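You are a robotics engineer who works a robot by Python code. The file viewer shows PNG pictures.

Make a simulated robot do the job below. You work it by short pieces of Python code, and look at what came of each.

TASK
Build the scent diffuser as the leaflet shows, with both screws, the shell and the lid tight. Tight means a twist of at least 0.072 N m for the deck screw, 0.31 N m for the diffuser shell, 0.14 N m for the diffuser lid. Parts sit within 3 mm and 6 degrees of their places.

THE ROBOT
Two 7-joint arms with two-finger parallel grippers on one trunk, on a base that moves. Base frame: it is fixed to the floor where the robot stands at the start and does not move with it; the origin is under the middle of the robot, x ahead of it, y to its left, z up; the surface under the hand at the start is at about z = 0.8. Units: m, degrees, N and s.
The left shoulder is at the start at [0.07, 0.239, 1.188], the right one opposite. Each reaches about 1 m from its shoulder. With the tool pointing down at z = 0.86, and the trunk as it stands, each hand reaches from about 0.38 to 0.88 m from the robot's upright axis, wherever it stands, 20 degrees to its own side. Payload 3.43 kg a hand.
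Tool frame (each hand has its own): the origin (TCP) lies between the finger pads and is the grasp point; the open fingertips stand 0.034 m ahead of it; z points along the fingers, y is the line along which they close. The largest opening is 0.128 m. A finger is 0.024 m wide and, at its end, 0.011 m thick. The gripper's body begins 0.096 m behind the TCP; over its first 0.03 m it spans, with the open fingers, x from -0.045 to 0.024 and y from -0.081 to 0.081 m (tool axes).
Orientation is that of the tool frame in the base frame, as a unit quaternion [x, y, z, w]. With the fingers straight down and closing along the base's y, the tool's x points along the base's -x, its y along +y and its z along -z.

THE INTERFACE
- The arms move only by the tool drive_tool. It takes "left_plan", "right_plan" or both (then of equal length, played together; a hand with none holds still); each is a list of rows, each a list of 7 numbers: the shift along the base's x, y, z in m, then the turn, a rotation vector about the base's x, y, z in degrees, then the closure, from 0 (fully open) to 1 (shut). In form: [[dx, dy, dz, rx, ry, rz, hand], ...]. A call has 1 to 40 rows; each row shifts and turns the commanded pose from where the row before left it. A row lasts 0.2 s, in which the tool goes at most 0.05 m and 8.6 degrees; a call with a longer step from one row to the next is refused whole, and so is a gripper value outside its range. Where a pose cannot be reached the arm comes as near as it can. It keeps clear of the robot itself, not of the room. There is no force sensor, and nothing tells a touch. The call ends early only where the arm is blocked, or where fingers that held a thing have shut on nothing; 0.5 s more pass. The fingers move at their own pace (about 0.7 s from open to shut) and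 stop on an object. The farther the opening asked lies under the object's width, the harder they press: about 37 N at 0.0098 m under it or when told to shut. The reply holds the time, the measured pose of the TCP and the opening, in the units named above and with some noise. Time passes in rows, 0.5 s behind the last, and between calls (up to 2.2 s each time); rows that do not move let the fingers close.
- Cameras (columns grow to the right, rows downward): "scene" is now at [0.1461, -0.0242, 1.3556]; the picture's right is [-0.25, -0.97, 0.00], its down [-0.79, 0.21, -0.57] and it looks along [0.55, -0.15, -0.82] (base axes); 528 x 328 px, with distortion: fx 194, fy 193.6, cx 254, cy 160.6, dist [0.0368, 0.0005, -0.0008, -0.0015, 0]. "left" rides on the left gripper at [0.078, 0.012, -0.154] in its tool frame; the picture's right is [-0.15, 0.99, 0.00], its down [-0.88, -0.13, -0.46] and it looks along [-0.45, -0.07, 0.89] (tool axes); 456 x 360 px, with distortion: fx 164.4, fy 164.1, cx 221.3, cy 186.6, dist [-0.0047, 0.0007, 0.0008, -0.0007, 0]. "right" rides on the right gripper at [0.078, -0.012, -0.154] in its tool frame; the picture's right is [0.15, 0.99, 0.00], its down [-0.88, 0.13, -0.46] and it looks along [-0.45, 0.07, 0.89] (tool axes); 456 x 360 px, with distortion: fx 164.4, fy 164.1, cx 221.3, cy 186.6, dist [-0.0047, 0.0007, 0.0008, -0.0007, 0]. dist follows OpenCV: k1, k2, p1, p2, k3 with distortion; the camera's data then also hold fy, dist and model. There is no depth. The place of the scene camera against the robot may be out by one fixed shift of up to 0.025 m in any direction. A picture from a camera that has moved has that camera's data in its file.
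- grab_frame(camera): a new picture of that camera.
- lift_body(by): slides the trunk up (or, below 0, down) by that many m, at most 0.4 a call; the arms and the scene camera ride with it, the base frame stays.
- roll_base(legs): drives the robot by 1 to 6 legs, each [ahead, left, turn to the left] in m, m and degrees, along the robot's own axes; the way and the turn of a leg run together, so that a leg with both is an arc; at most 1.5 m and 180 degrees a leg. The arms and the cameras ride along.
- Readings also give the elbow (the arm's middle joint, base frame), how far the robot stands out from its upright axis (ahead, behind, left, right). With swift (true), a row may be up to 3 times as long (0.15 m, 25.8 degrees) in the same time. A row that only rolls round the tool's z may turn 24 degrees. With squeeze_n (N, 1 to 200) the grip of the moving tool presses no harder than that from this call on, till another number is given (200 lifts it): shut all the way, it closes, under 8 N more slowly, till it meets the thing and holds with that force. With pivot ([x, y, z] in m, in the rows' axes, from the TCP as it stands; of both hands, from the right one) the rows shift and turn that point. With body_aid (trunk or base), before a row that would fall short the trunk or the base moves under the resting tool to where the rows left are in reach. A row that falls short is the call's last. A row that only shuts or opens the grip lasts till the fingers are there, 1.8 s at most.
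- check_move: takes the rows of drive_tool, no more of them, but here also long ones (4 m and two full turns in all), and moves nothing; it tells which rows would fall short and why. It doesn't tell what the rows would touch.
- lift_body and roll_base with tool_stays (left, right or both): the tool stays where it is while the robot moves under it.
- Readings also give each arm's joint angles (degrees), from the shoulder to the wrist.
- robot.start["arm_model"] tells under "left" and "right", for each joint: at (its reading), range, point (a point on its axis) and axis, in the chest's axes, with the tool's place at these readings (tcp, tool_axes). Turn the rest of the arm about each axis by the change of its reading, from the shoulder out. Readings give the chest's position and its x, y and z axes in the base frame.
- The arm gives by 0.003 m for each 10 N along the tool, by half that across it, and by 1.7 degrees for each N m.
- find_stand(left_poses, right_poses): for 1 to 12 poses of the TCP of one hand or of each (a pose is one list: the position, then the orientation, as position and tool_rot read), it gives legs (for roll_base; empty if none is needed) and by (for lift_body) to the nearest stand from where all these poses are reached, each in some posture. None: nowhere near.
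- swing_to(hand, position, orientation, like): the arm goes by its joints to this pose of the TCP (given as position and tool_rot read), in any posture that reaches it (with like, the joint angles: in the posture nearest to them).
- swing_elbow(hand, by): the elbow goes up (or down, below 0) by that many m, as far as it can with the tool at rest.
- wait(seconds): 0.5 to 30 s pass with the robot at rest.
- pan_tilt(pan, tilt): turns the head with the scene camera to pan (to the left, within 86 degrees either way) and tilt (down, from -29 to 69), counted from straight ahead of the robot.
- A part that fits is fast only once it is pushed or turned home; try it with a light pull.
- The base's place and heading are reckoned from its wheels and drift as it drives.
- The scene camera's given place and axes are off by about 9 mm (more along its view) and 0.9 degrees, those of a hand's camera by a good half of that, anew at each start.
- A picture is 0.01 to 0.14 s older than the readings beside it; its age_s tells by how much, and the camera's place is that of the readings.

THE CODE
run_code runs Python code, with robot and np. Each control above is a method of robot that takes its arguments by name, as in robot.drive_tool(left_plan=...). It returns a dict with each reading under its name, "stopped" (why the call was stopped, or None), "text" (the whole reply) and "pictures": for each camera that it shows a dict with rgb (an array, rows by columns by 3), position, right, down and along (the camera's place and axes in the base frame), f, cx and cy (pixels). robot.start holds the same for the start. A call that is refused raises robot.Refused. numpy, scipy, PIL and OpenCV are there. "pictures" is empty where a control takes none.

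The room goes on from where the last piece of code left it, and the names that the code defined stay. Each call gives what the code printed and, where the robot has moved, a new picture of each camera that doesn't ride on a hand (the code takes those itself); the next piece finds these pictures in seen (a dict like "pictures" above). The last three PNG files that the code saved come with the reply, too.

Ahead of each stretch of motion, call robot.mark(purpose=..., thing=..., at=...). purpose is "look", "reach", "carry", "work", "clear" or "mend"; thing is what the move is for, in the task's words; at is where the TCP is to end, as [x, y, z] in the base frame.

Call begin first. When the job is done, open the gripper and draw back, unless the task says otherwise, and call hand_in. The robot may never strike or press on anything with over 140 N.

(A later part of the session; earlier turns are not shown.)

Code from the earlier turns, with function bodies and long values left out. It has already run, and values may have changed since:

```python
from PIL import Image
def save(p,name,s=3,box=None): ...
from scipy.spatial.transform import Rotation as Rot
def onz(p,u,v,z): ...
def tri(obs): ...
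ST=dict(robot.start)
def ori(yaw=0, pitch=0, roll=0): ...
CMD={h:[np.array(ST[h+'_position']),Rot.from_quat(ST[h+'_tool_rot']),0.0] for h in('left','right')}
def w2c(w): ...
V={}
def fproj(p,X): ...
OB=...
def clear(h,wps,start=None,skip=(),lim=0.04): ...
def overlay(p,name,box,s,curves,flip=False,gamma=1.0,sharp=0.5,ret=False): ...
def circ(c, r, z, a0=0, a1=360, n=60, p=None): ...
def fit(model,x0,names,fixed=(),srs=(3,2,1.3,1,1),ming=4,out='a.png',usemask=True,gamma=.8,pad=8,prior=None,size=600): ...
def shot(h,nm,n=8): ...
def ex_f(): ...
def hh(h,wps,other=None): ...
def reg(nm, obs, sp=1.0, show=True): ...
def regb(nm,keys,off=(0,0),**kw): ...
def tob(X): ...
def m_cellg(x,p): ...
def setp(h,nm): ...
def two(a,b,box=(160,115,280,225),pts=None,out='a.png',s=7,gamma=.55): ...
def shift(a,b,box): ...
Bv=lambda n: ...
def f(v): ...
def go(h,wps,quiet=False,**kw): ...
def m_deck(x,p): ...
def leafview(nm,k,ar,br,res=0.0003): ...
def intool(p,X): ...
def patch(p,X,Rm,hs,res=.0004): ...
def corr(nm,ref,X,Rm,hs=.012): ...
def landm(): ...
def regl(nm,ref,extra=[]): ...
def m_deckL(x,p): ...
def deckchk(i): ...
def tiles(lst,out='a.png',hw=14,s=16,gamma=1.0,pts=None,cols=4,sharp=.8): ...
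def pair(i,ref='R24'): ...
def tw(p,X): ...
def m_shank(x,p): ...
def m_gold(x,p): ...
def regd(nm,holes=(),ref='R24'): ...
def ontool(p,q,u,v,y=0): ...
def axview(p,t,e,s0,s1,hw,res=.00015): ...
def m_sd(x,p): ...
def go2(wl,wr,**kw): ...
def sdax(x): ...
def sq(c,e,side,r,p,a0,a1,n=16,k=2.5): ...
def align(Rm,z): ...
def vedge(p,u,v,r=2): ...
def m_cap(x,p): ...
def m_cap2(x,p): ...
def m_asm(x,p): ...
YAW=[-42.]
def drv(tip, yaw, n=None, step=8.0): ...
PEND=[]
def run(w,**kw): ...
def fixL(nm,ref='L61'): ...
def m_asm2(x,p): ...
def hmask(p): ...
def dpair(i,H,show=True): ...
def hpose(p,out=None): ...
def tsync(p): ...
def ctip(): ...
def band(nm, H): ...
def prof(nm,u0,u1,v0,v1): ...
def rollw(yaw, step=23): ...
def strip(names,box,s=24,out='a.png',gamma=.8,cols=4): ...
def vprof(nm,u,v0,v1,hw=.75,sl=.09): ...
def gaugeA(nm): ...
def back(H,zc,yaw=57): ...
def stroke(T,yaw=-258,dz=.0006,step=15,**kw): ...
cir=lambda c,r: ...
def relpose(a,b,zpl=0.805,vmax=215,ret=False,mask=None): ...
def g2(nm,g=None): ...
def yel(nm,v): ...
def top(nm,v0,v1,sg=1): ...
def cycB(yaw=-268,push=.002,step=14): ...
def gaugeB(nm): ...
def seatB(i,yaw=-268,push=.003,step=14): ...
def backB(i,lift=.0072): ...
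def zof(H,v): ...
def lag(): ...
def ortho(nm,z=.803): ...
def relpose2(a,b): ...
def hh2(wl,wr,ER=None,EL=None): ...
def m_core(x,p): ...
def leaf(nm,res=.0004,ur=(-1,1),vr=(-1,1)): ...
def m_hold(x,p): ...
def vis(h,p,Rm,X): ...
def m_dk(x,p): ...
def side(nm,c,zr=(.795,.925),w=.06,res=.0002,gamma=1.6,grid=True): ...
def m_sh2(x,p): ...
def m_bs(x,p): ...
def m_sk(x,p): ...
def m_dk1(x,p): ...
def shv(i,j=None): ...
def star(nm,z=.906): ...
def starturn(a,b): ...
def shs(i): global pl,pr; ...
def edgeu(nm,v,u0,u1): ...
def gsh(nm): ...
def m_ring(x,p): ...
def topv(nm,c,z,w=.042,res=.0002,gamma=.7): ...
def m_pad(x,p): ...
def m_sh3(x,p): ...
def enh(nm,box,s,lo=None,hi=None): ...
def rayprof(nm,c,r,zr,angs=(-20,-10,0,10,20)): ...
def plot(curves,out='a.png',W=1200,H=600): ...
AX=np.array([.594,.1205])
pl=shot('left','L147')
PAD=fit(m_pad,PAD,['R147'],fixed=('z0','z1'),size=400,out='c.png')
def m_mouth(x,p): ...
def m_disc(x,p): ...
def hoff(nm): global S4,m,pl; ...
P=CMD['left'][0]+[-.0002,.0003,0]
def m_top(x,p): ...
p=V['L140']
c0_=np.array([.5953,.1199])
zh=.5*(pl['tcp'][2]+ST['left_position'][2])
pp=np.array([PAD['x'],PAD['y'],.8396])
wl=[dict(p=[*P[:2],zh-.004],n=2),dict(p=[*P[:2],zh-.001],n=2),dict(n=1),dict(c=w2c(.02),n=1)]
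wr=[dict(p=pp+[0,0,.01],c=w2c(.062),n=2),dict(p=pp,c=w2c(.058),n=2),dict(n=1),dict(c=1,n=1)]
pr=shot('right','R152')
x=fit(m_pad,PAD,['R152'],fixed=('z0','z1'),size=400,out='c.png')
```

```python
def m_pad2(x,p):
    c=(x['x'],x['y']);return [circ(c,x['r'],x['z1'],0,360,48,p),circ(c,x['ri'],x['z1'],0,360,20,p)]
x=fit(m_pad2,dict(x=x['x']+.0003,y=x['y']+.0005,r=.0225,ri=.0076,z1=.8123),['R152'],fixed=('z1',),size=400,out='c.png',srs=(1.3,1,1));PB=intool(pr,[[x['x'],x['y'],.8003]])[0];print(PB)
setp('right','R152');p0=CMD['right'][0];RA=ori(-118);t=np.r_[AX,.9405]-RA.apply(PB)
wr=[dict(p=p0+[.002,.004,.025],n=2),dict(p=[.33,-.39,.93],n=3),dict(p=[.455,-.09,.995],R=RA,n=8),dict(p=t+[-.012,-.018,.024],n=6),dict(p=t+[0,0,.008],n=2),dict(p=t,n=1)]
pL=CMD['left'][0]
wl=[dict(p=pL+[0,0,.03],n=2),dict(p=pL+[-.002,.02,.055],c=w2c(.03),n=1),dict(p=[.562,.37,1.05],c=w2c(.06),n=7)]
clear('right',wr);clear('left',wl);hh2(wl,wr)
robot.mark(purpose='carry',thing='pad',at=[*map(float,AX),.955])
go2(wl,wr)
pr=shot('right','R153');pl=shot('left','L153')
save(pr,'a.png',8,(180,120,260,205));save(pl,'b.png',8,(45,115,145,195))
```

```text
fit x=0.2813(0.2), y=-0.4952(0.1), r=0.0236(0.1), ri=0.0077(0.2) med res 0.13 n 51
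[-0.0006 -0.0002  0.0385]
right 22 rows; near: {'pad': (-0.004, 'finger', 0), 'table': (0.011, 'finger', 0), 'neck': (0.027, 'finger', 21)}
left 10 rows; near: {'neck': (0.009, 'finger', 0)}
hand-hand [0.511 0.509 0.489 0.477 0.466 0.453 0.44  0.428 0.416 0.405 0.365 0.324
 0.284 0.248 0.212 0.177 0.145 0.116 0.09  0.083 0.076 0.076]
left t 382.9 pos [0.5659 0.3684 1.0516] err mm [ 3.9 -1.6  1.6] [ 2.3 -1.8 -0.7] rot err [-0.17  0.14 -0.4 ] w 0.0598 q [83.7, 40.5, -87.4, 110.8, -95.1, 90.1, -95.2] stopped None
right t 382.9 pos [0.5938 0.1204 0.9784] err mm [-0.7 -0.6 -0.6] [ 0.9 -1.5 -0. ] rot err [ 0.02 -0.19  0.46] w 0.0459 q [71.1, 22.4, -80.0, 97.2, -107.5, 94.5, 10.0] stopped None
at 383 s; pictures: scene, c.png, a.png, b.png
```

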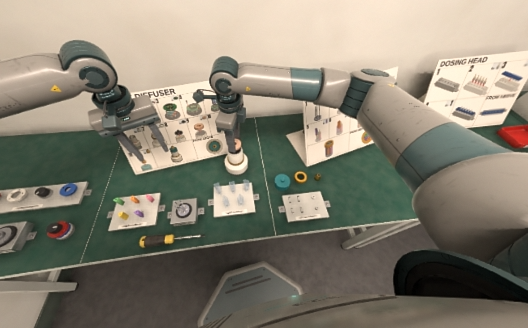

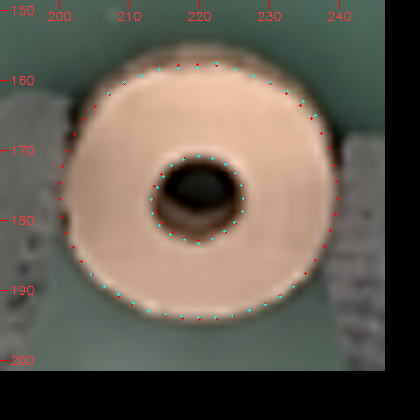

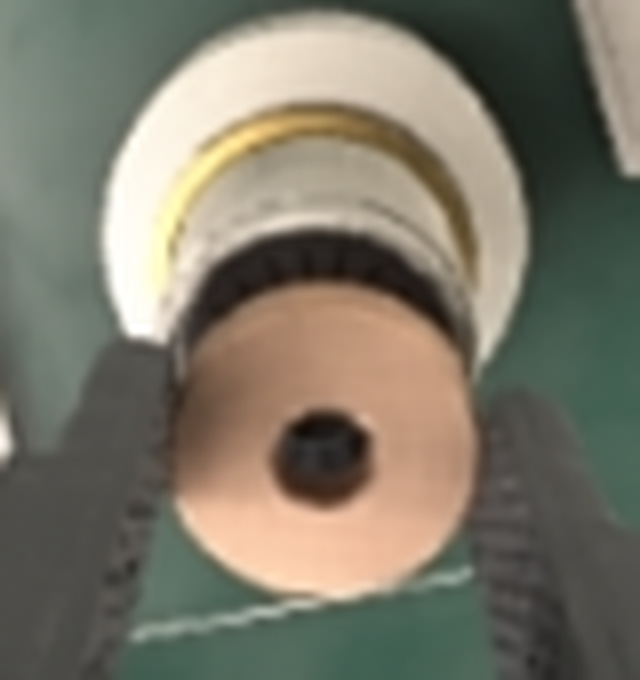

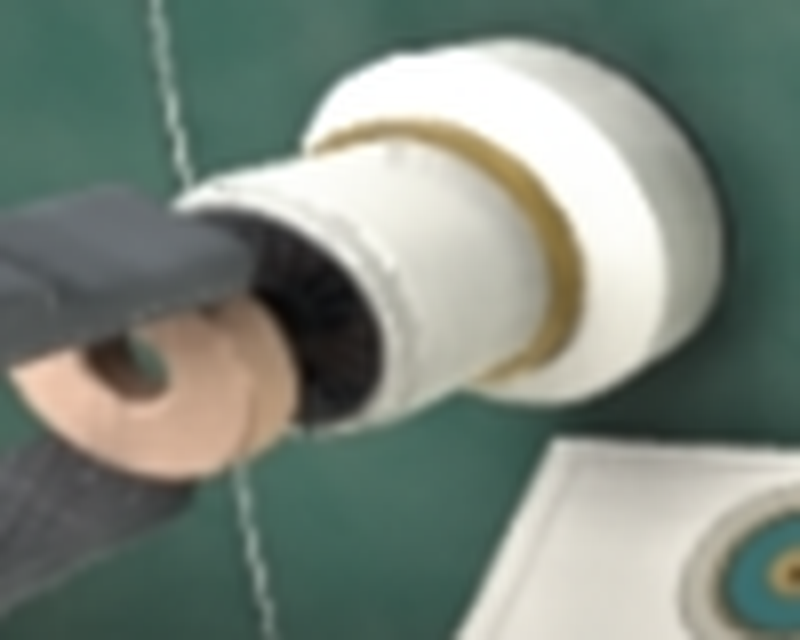

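```python
def m_sh4(x,p):
    c=(x['x'],x['y']);z=x['z']
    return [circ(c,.0472,z+.033,50,95,14,p),circ(c,.0472,z+.033,-95,-50,14,p),circ(c,.0472,z+.0005,-35,35,12,p),circ(c,.0249,z+.1115,-60,60,24,p)]
S5=fit(m_sh4,dict(x=AX[0],y=AX[1],z=.807),['R153'],size=500,prior=dict(z=.0007),srs=(2,1.3,1,1))
pb=tw(pr,PB)[0];print(pb,'off',(pb[:2]-[S5['x'],S5['y']])*1e3)
overlay(pr,'b.png',(208,165,232,189),26,[fproj(pr,cir(np.array([S5['x'],S5['y'],.937]),.006)[::10]),fproj(pr,cir(pb,.0076)[::10])],gamma=.4)
S6=fit(m_sh4,dict(x=AX[0]+.002,y=AX[1],z=.807),['L153'],out=None,fixed=('z',),srs=(2,1.3,1,1));d=np.array([S6['x']-S5['x'],S6['y']-S5['y'],0])
overlay(pl,'c.png',(42,135,102,180),14,[fproj(pl,cir(pb+d+[0,0,.012],.0234)[::4]),fproj(pl,cir(np.array([S6['x'],S6['y'],.9185]),.0249)[::4])],gamma=.7)
```

```text
fit x=0.5931(0.1), y=0.1220(0.2), z=0.8080(0.7) med res 0.09 n 65
[0.5935 0.1199 0.9398] off [ 0.3825 -2.0697]
fit x=0.5973(0.2), y=0.1195(0.2) med res 0.1 n 60
at 383 s; pictures: a.png, b.png, c.png
```

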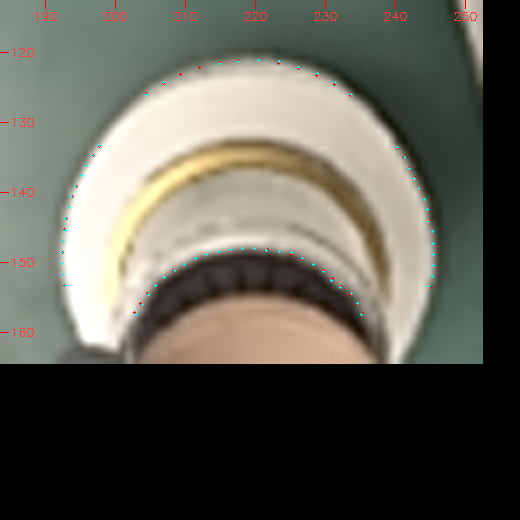

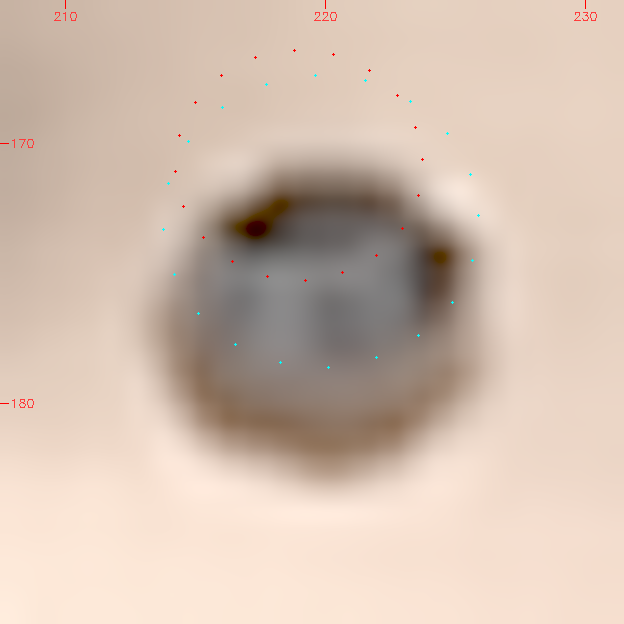

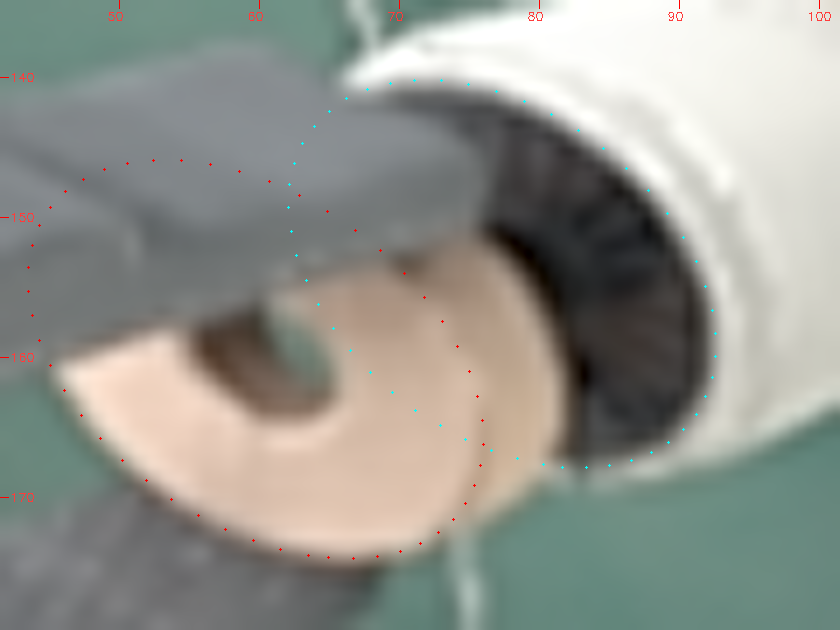

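```python
def poff(i):
    global pr,pl,S5
    pr=shot('right','R%d'%i);pl=shot('left','L%d'%i);fixL('L%d'%i,'L153')
    S5=fit(lambda x,p:m_sh4(x,p)[:3]+[circ((x['x'],x['y']),.0349,x['z']+.0485,-50,50,20,p)][:0]+([m_sh4(x,p)[3]] if pr['tcp'][2]>.963 else []),dict(x=S5['x'],y=S5['y'],z=.8075),['R%d'%i],size=500,prior=dict(z=.0007),srs=(2,1.3,1,1))
    pb=tw(pr,PB)[0];e=pb[:2]-[S5['x'],S5['y']];print(pb,'off',e*1e3)
    Image.fromarray(np.hstack([overlay(pr,None,(190,140,250,200),10,[],gamma=.7,ret=True),overlay(pl,None,(45,125,105,185),10,[],gamma=.7,ret=True)])).save('c.png');return e
P=CMD['right'][0]+[-.0004,.0018,0]
go('right',[dict(p=P-[0,0,.0005],n=1),dict(p=P-[0,0,.002],n=1),dict(p=P-[0,0,.010],n=2)]);e=poff(154)
```

```text
right t 384.1 pos [0.5935 0.1209 0.969 ] err mm [-0.5 -1.9  0. ] [-0.9 -0.6 -1.5] rot err [-0.11 -0.23  0.5 ] w 0.0459 q [70.4, 22.2, -80.5, 96.8, -108.3, 93.7, 9.9] stopped None
fit x=0.5941(0.1), y=0.1207(0.1), z=0.8088(0.7) med res 0.1 n 65
[0.5933 0.1204 0.9305] off [-0.8004 -0.2877]
at 384 s; pictures: scene, a.png, c.png
```

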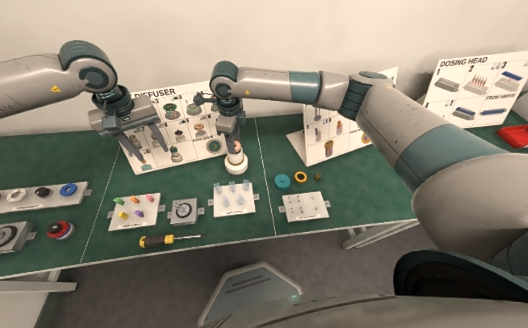

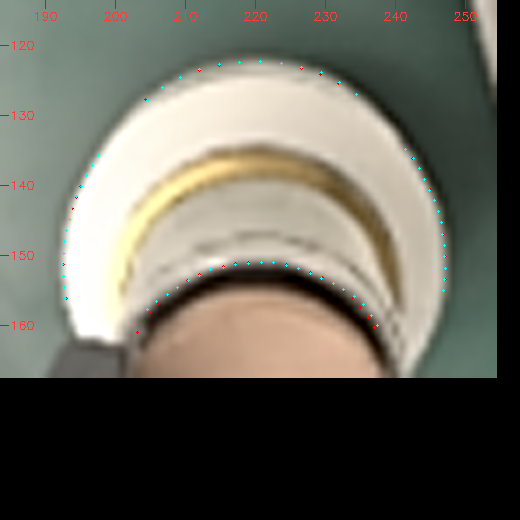

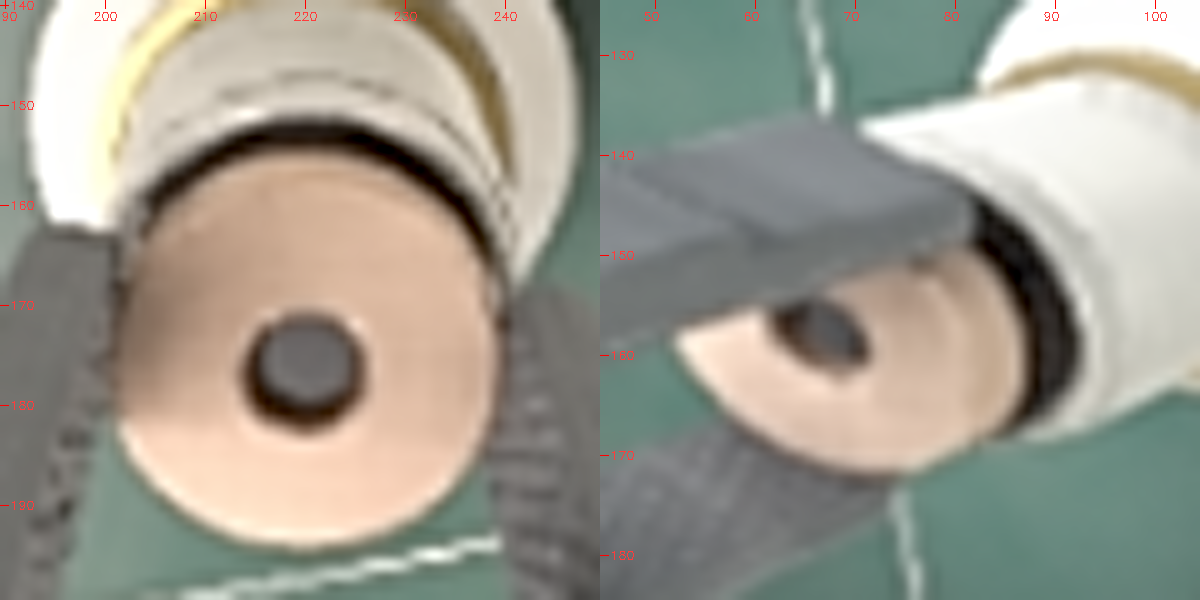

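```python
P=CMD['right'][0]+[.0005,.0001,0]
go('right',[dict(p=[*P[:2],.961],n=2),dict(p=[*P[:2],.9515],n=3)]);e=poff(155)
X,e=tri([(V['R64'],221,29.3),(V['S116'],282.8,180.2)]);print(X,e)
tiles([(n,[.465,-.04,.82]) for n in('R64','R75','R123','R124','L70','L40','R87','R153')],hw=30,s=7,out='b.png',gamma=.7)
```

```text
right t 385.4 pos [0.5939 0.1217 0.9557] err mm [-0.6 -1.2  4.2] [-0.   0.1  3.3] rot err [-0.17 -0.21  0.44] w 0.0459 q [69.4, 22.1, -81.0, 95.9, -109.3, 92.6, 9.3] stopped None
fit x=0.5941(0.1), y=0.1214(0.2), z=0.8073(0.7) med res 0.03 n 42
[0.5936 0.1211 0.9172] off [-0.4782 -0.2572]
[ 0.4642 -0.0362  0.8293] [np.float64(0.0010749047682797768), np.float64(0.0010749047682798495)]
at 385 s; pictures: scene, a.png, c.png, b.png
```

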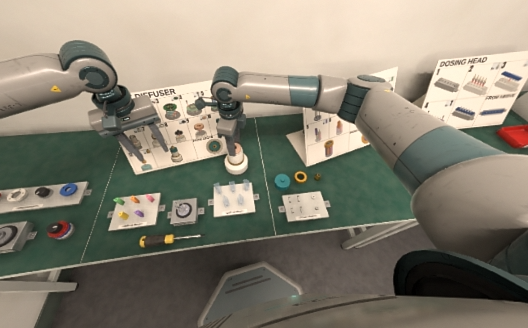

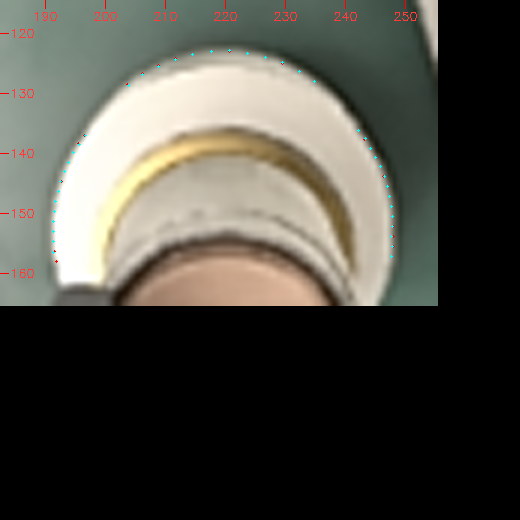

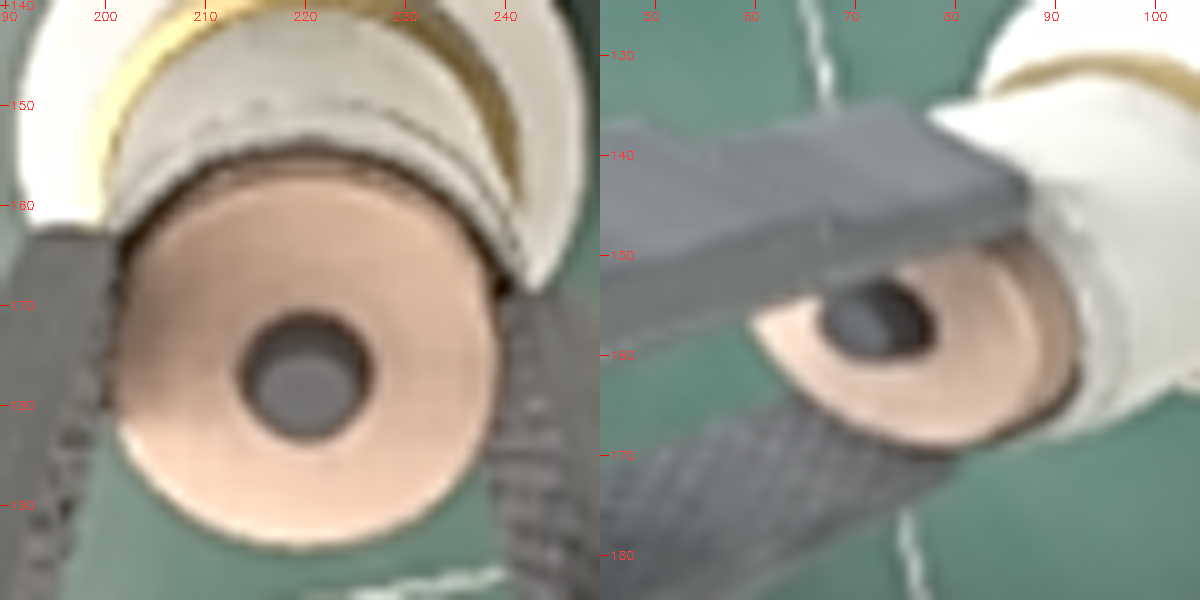

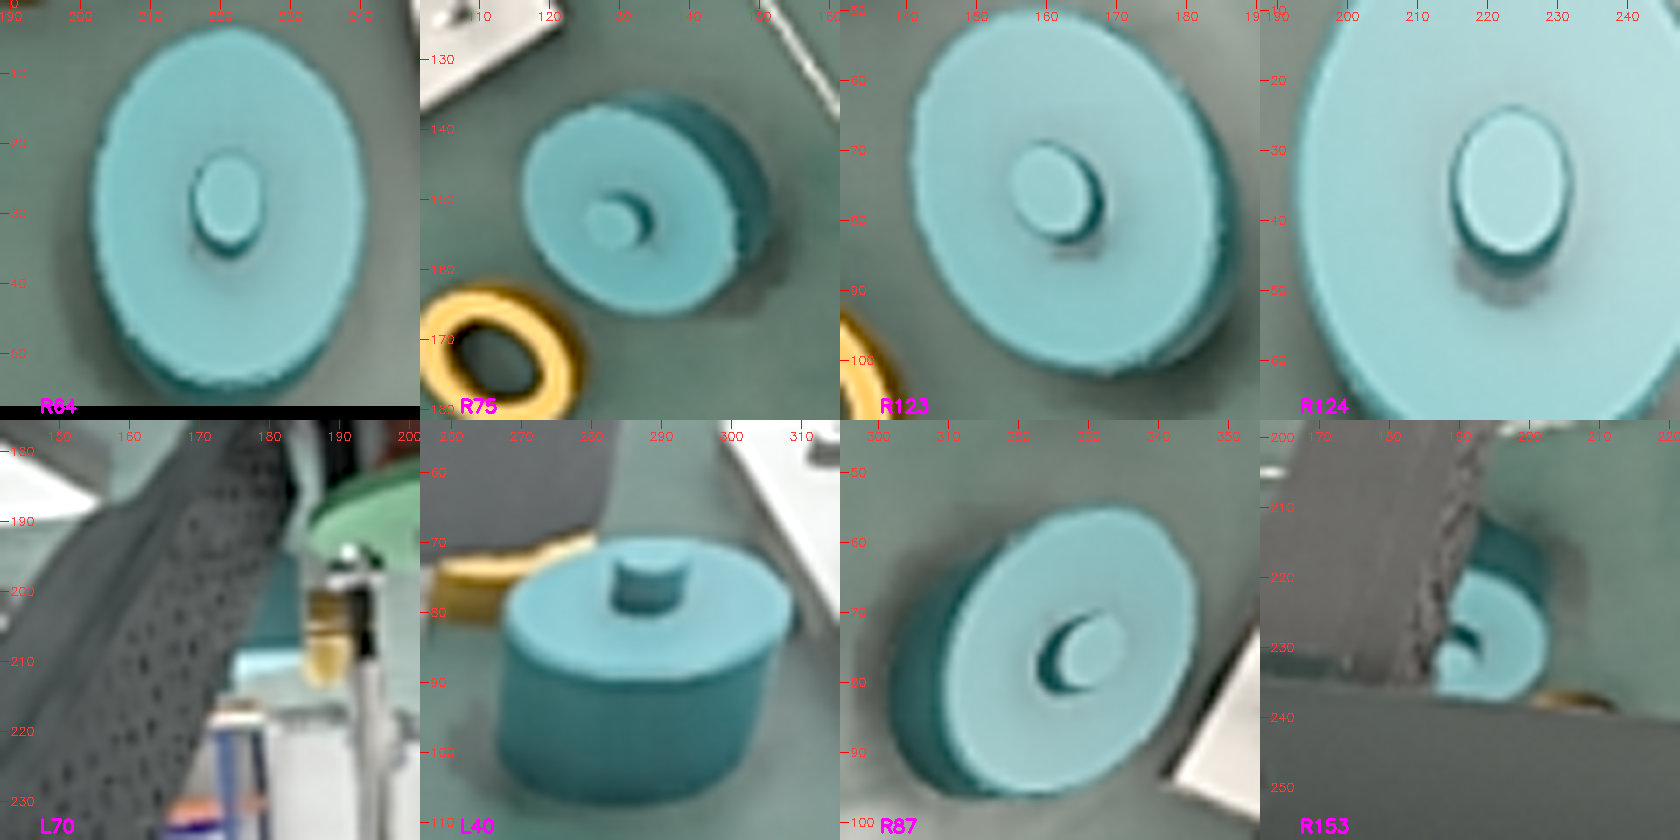

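```python
def m_lid(x,p):
    c=(x['x'],x['y']);return [circ(c,x['r'],x['z1'],0,360,48,p),circ(c,x['rs'],x['z2'],-70,70,10,p),circ(c,x['rs'],x['z1'],-60,60,10,p)]
LID=fit(m_lid,dict(x=.4645,y=-.038,r=.029,z1=.831,rs=.007,z2=.839),['R64','R75','R123','L40','R87'],size=400,usemask=False)
print(onz(V['S116'],318.2,174.5,.825))
nz=[.452,-.184,.812];c=[]
for k,p in V.items():
    uv=fproj(p,nz)[0];d=(nz-p['position'])
    if d@p['along']>0 and 15<uv[0]<p['flt'].shape[1]-15 and 15<uv[1]<215 and not(150<uv[0]<290 and uv[1]>155): c.append((round(float(d@p['along']),2),k,round(float(np.degrees(np.arccos(-d[2]/np.linalg.norm(d)))))))
print(sorted(c)[:60])
```

```text
fit x=0.4655(0.1), y=-0.0336(0.1), r=0.0295(0.1), z1=0.8302(0.1), rs=0.0068(0.1), z2=0.8396(0.2) med res 0.23 n 328
[ 0.4551 -0.1838  0.825 ]
[(0.14, 'R26', 19), (0.17, 'R25', 17), (0.18, 'R38', 18), (0.18, 'R39', 18), (0.18, 'R47', 20), (0.19, 'R118', 33), (0.2, 'R37', 17), (0.22, 'R117', 30), (0.25, 'R130', 56), (0.26, 'R108', 42), (0.26, 'R123', 37), (0.26, 'R74', 39), (0.28, 'R107', 43), (0.28, 'R98', 43), (0.35, 'L10', 70), (0.35, 'L11', 70), (0.35, 'L12', 70), (0.35, 'L13', 70), (0.35, 'L14', 70), (0.35, 'L15', 70), (0.35, 'L16', 70), (0.35, 'L17', 70), (0.35, 'L18', 70), (0.35, 'L19', 70), (0.35, 'L20', 70), (0.35, 'L21', 70), (0.35, 'L22', 70), (0.35, 'L23', 70), (0.35, 'L24', 70), (0.35, 'L25', 70), (0.35, 'L27', 71), (0.35, 'L28', 71), (0.35, 'L29', 71), (0.35, 'L30', 71), (0.35, 'L31', 71), (0.35, 'L32', 71), (0.35, 'L33', 71), (0.35, 'L34', 71), (0.35, 'L35', 71), (0.35, 'L35b', 70), (0.35, 'L36', 70), (0.35, 'L37', 70), (0.35, 'L38', 70), (0.35, 'L39', 70), (0.35, 'L40', 70), (0.35, 'L41', 70), (0.35, 'L42', 70), (0.35, 'L43', 70), (0.35, 'L44', 70), (0.35, 'L45', 70), (0.35, 'L46', 70), (0.35, 'L47', 70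), (0.35, 'L48', 70), (0.35, 'L49', 70), (0.35, 'L50', 71), (0.35, 'L51', 71), (0.35, 'L52', 70), (0.35, 'L9', 70), (0.35, 'R106', 46), (0.35, 'R99', 46)]
at 385 s; pictures: a.png
```

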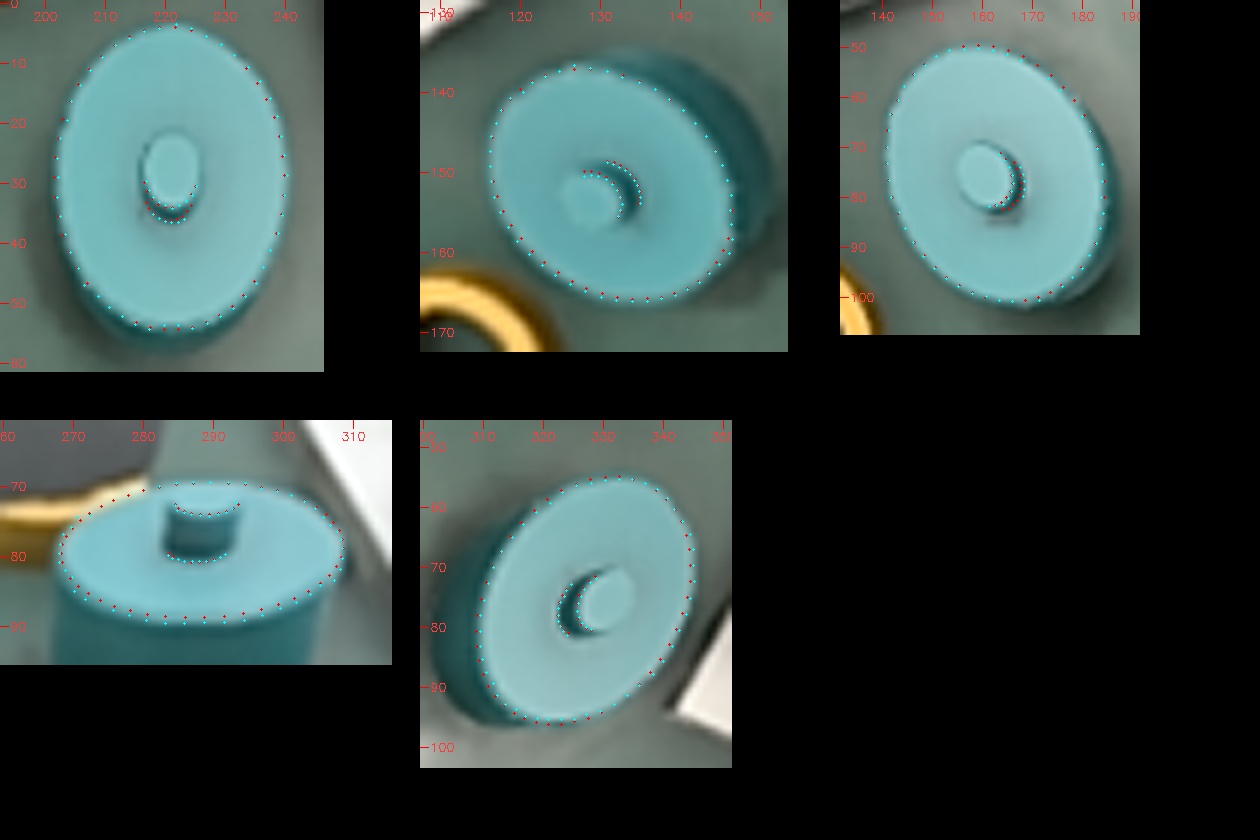

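```python
OB['lid']=('c',[LID['x'],LID['y']],.0295,.84);OB['top']=('c',list(AX),.0235,.93);OB.pop('pad',None);OB.pop('holder',None)
pl_=np.array([LID['x'],LID['y'],.8455])
robot.mark(purpose='reach',thing='diffuser lid',at=[float(v) for v in pl_])
w=[dict(p=[*P[:2],.9555],n=1),dict(c=w2c(.062),n=1),dict(p=[*P[:2],.98],R=ori(-106),c=w2c(.07),n=2),dict(p=[P[0]-.02,P[1]-.024,.99],R=ori(-98),c=w2c(.08),n=1),dict(p=[.505,.015,.975],R=ori(-70),n=4),dict(p=pl_+[.004,.005,.075],R=ori(-50),n=3),dict(p=pl_+[0,0,.04],R=ori(-36),n=2)]
clear('right',w);hh('right',w);go('right',w)
pr=shot('right','R156');pl=shot('left','L156')
x=fit(m_lid,LID,['R156'],fixed=('z1','z2','rs'),size=400);print(intool(pr,[[x['x'],x['y'],.83]]));save(pl,'b.png',8,(45,115,145,195))
```

```text
right 14 rows; near: {'neck': (0.001, 'finger', 0), 'top': (-0.011, 'finger', 0), 'lid': (0.016, 'finger', 13), 'tray': (0.025, 'finger', 13)}
hand-hand [0.075 0.075 0.069 0.066 0.084 0.104 0.127 0.158 0.193 0.223 0.251 0.267
 0.272 0.28 ]
right t 389.4 pos [ 0.4653 -0.0368  0.8841] err mm [-0.2 -3.1 -1.4] [ 0.8 -1.3 -1.4] rot err [0.34 0.   0.09] w 0.0802 q [65.3, 47.1, -93.8, 120.8, -116.1, 79.9, -67.7] stopped None
fit x=0.4653(0.1), y=-0.0360(0.1), r=0.0299(0.1) med res 0.1 n 70
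[[0.0003 0.0004 0.0541]]
at 389 s; pictures: scene, a.png, b.png
```

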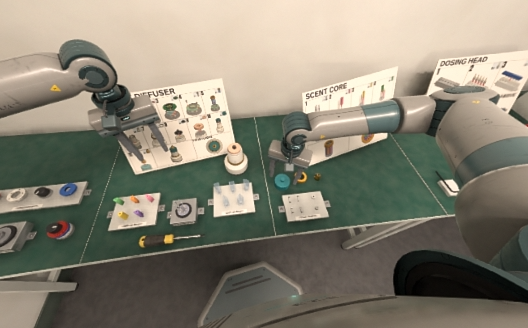

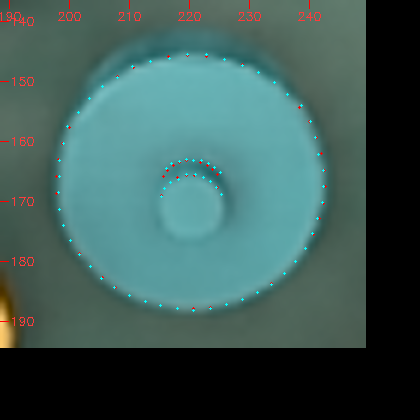

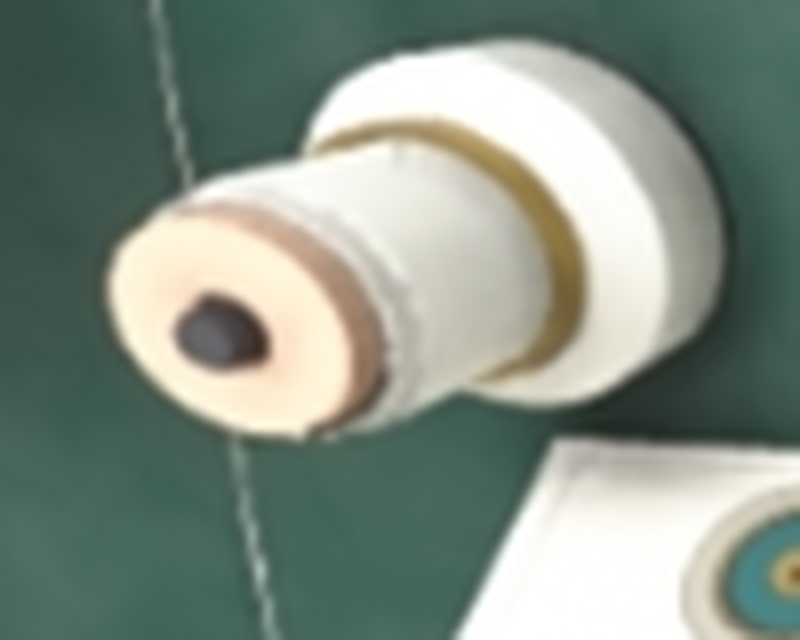

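```python
LID.update(x);setp('right','R156');pl_=np.array([LID['x'],LID['y'],.8445]);RLd=Rot.from_rotvec(np.radians([-.2,0,0]))*ori(-28)
go('right',[dict(p=pl_+[0,0,.012],R=RLd,c=w2c(.076),n=2),dict(p=pl_,c=w2c(.072),n=2),dict(n=1),dict(c=1,n=1)],squeeze_n=200)
pr=shot('right','R157')
x=fit(m_lid,LID,['R157'],fixed=('z1','z2','rs'),size=400);LB=intool(pr,[[x['x'],x['y'],.8003]])[0];print(LB,intool(pr,[[x['x'],x['y'],.8302]]))
tiles([(n,[.453,-.184,.812]) for n in('R26','R38','R47','R118','L10','L30','L50','R156')],hw=17,s=12,out='b.png',gamma=.7)
```

```text
right t 391.5 pos [ 0.4657 -0.0347  0.8445] err mm [ 0.4  1.3 -0. ] [-0.4  2.1 -0.2] rot err [ 0.39 -0.06  0.33] w 0.0586 q [62.8, 45.7, -96.2, 117.0, -119.5, 76.4, -76.5] stopped None
fit x=0.4655(0.1), y=-0.0345(0.1), r=0.0299(0.1) med res 0.11 n 49
[ 0.0002 -0.      0.0442] [[0.0002 0.0001 0.0143]]
at 392 s; pictures: scene, a.png, b.png
```

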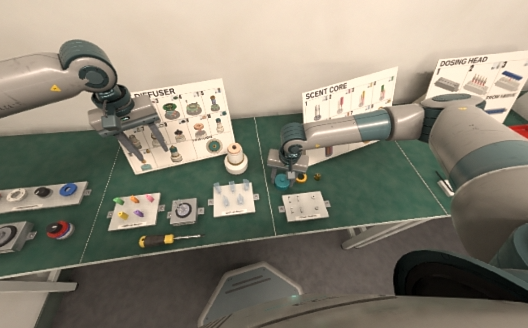

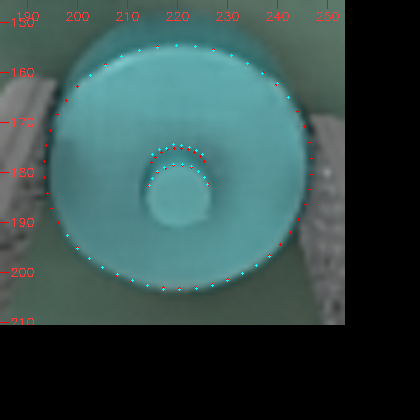

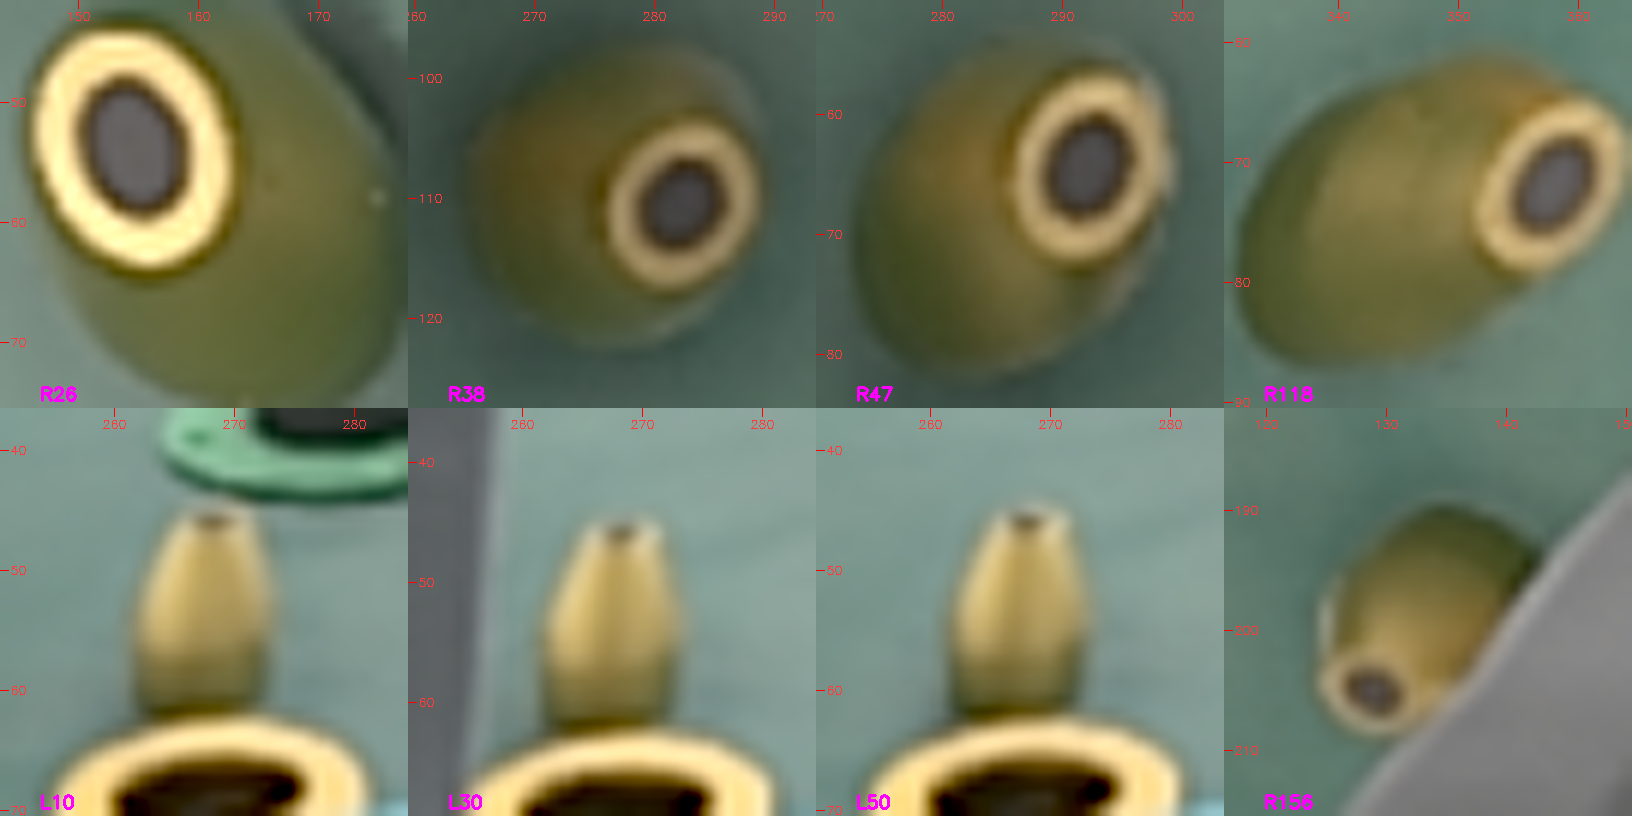

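```python
setp('right','R157');p0=CMD['right'][0];AX=np.array([.5938,.1212]);t=np.r_[AX,.932+LB[2]]
rz=lambda a:Rot.from_euler('z',a+28,degrees=True)*RLd
w=[dict(p=p0+[0,0,.02],R=rz(-24),n=1),dict(p=p0+[.012,.014,.085],R=rz(-8),n=2),dict(p=[.53,.045,.995],R=rz(17),n=3),dict(p=t+[-.008,-.01,.026],R=rz(40),n=3),dict(p=t+[0,0,.012],R=ori(47),n=1),dict(p=t,R=ori(50),n=2)]
clear('right',w);hh('right',w)
robot.mark(purpose='carry',thing='diffuser lid',at=[*map(float,AX),.958]);go('right',w)
def loff(i):
    global pr,pl,S5
    pr=shot('right','R%d'%i);pl=shot('left','L%d'%i);fixL('L%d'%i,'L153')
    S5=fit(lambda x,p:m_sh4(x,p)[:3],dict(x=S5['x'],y=S5['y'],z=.8075),['R%d'%i],size=500,prior=dict(z=.0007),srs=(2,1.3,1,1))
    pb=tw(pr,LB)[0];e=pb[:2]-[S5['x'],S5['y']];print(pb,'off',e*1e3)
    d=np.array([S6['x']-S5['x'],S6['y']-S5['y'],0])
    Image.fromarray(np.hstack([overlay(pr,None,(185,135,255,205),9,[],gamma=.7,ret=True),overlay(pl,None,(35,120,105,190),9,[fproj(pl,cir(pb+d,.0299)[::5]),fproj(pl,cir(pb+d+[0,0,.03],.0299)[::5])],gamma=.9,ret=True)])).save('c.png');return e
e=loff(158)
```

```text
right 12 rows; near: {'lid': (-0.02, 'finger', 0), 'tray': (0.039, 'finger', 0), 'table': (0.02, 'finger', 0), 'top': (0.012, 'finger', 11), 'neck': (0.024, 'finger', 11)}
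hand-hand [0.283 0.274 0.256 0.225 0.198 0.172 0.149 0.128 0.109 0.103 0.104 0.105]
right t 395.1 pos [0.5921 0.1237 0.9767] err mm [-1.7  2.5  0.5] [-1.5  1.   1.1] rot err [0.19 0.37 0.27] w 0.0586 q [81.0, 22.6, -94.4, 96.9, -99.0, 83.1, -155.1] stopped None
fit x=0.5946(0.1), y=0.1230(0.1), z=0.8074(0.8) med res 0.03 n 43
[0.5917 0.1236 0.9325] off [-2.9135  0.638 ]
at 395 s; pictures: scene, a.png, c.png
```

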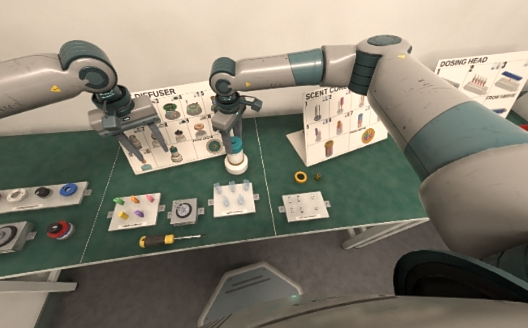

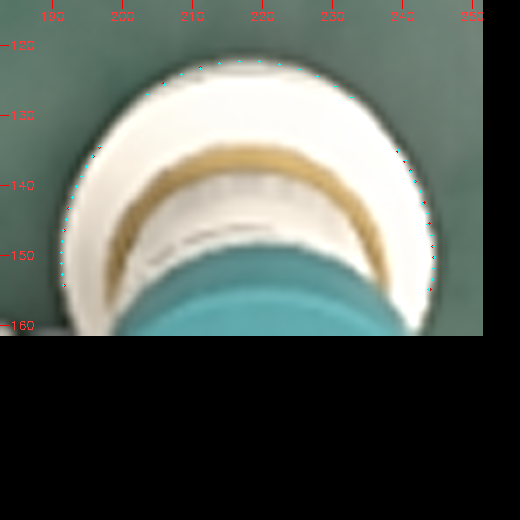

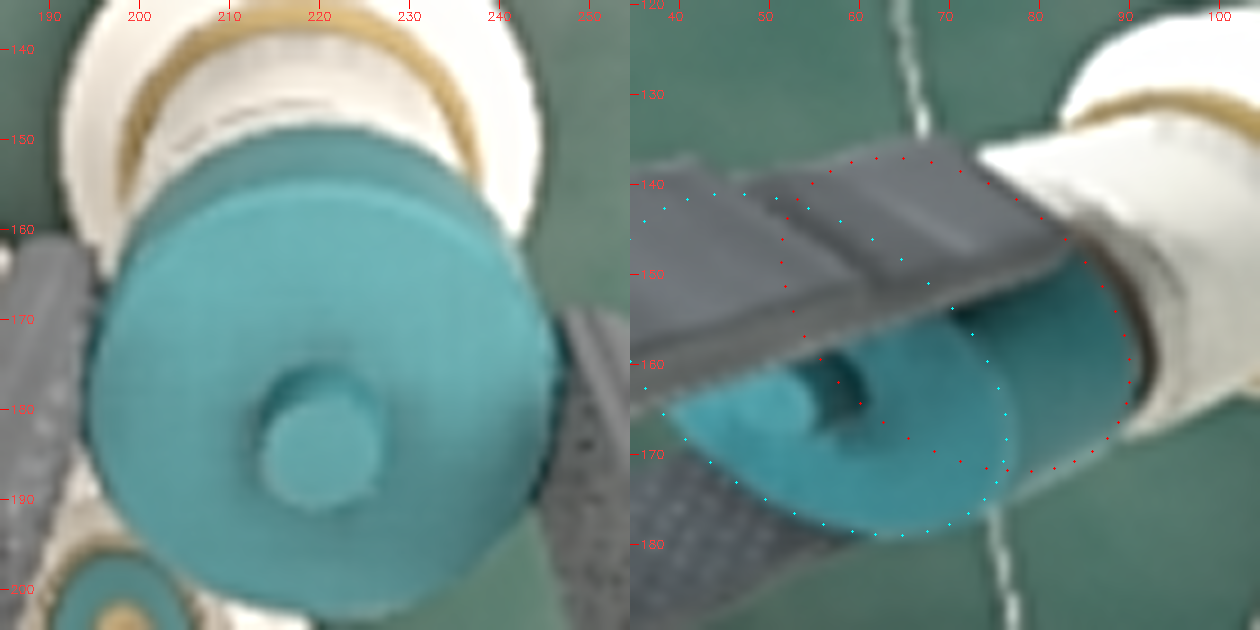

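```python
P=CMD['right'][0]+[.0028,-.0011,0];Rl=Rot.from_rotvec(np.radians([-.15,-.25,0]))*CMD['right'][1]
go('right',[dict(p=P-[0,0,.0015],R=Rl,n=1),dict(p=P-[0,0,.0105],n=2)]);e=loff(159)
```

```text
right t 396.1 pos [0.5936 0.1204 0.9671] err mm [-3.   0.3  1.4] [-2.1  0.1  0.5] rot err [0.09 0.34 0.22] w 0.0586 q [80.3, 22.6, -95.0, 96.4, -100.1, 82.4, -155.4] stopped None
fit x=0.5939(0.1), y=0.1215(0.1), z=0.8076(0.7) med res 0.02 n 43
[0.5935 0.1201 0.9229] off [-0.4315 -1.3966]
at 396 s; pictures: scene, a.png, c.png
```

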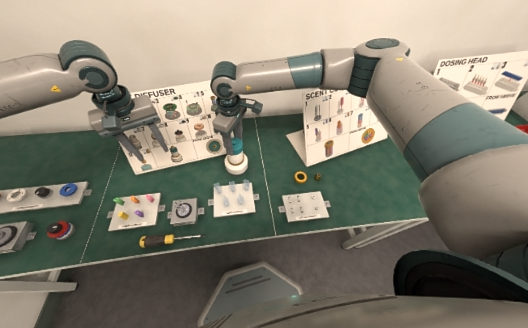

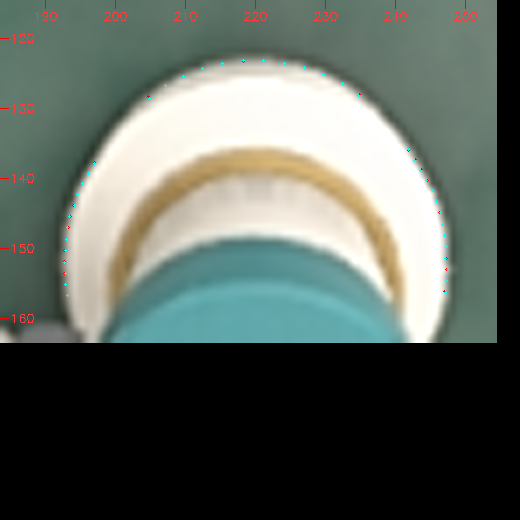

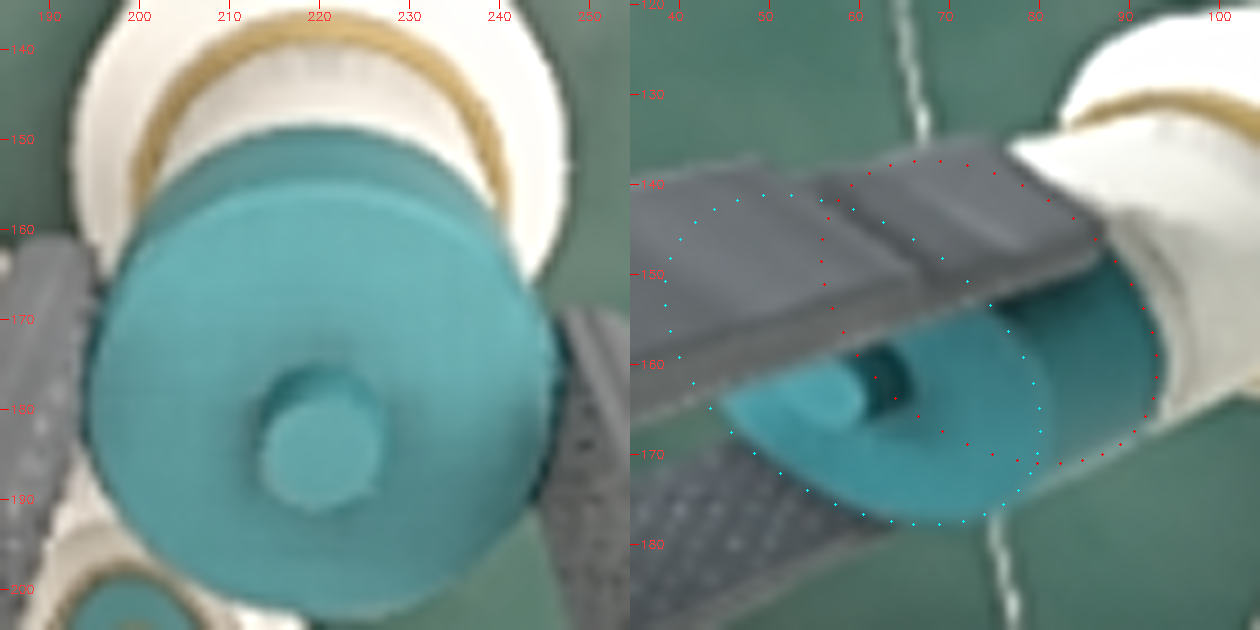

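```python
P=CMD['right'][0]+[.0002,.0008,0]
go('right',[dict(p=P-[0,0,.001],n=1),dict(p=P-[0,0,.011],n=3)]);e=loff(160)
```

```text
right t 397.0 pos [0.595  0.1213 0.9608] err mm [-1.8  0.4  6.1] [-2.6  1.2  5.6] rot err [0.24 0.42 0.24] w 0.0586 q [79.8, 22.3, -95.1, 95.5, -100.4, 81.9, -156.0] stopped None
fit x=0.5952(0.1), y=0.1216(0.2), z=0.8069(0.8) med res 0.08 n 43
[0.5948 0.1212 0.9166] off [-0.3672 -0.4569]
at 397 s; pictures: scene, a.png, c.png
```

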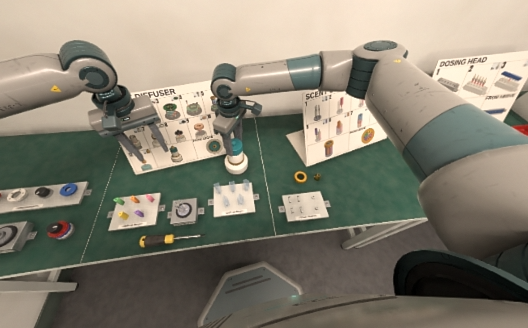

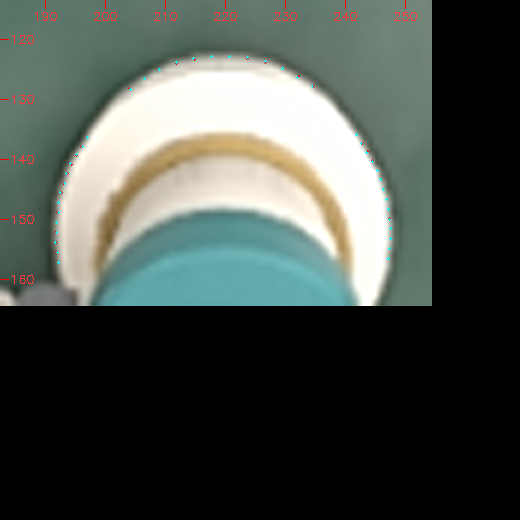

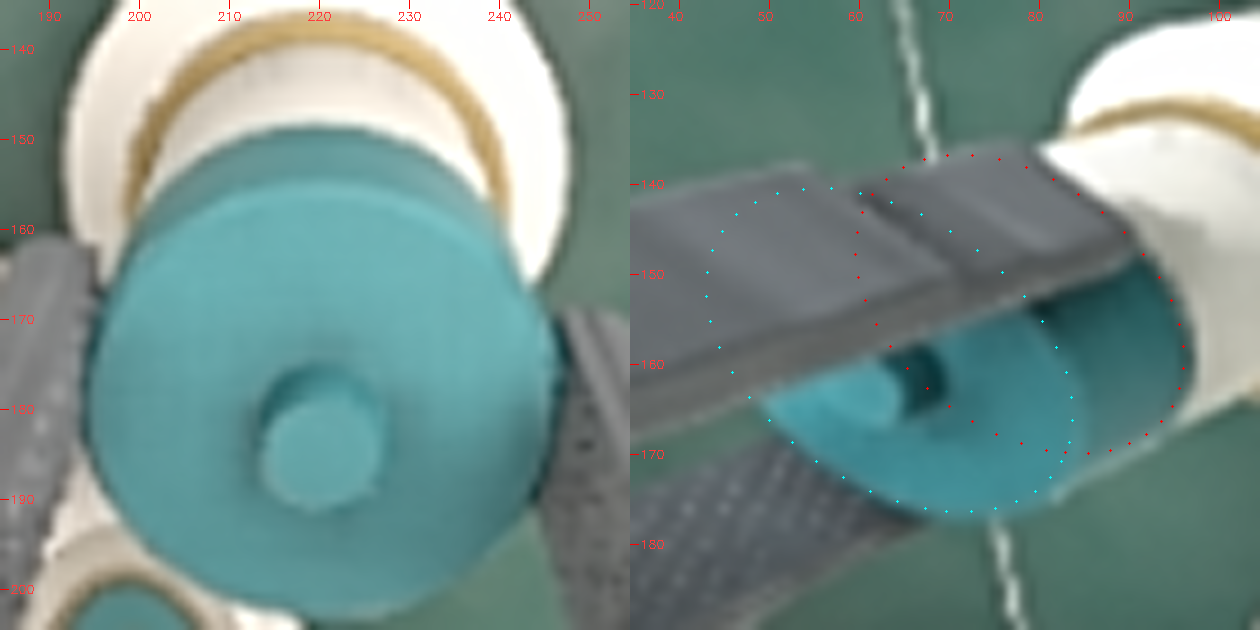

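```python
TIP=LB*[0,0,1];YAW[0]=50;PEND.clear()
def lgauge(nm):
    s=fit(lambda x,p:[circ((x['x'],x['y']),.0472,.8075+.033,-110,-60,14,p),circ((x['x'],x['y']),.0472,.8075+.033,60,100,14,p),circ((x['x'],x['y']),.0472,.8075,-60,60,24,p),circ((x['x'],x['y']),.0347,.8075+.0482,-60,60,24,p)],dict(x=S6['x'],y=S6['y']),[nm],out=None,srs=(2,1.5,1,1))
    f=fit(lambda x,p:[circ((s['x'],s['y']),.0299,x['z'],-60,70,30,p),circ((s['x'],s['y']),.0299,x['z']+.03,-60,180,50,p)],dict(z=float(V[nm.replace('L','R')]['tcp'][2]-LB[2])),[nm],out='b.png',size=450,srs=(2,1.5,1,1))
    return round(f['z'],4)
print(lgauge('L160'))
robot.mark(purpose='work',thing='diffuser lid',at=[*map(float,AX),.955])
run(drv(ctip()-[0,0,.0008],-94,step=8));e=loff(161);print(lgauge('L161'))
```

```text
fit x=0.5989(0.2), y=0.1192(0.2) med res 0.21 n 75
fit z=0.9140(0.3) med res 0.17 n 26
0.914
right t 401.1 pos [0.5949 0.121  0.9596] err mm [-2.3  0.2  5.7] [-1.9  1.6  6.3] rot err [-0.18 -0.38  0.54] w 0.0586 q [72.0, 22.2, -84.0, 95.6, -107.0, 90.5, -14.2] stopped None
fit x=0.5947(0.1), y=0.1201(0.1), z=0.8072(0.7) med res 0.0 n 43
[0.595  0.121  0.9154] off [0.2648 0.9613]
fit x=0.5991(0.2), y=0.1192(0.2) med res 0.18 n 75
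fit z=0.9137(0.2) med res 0.21 n 56
0.9137
at 401 s; pictures: scene, a.png, c.png, b.png
```

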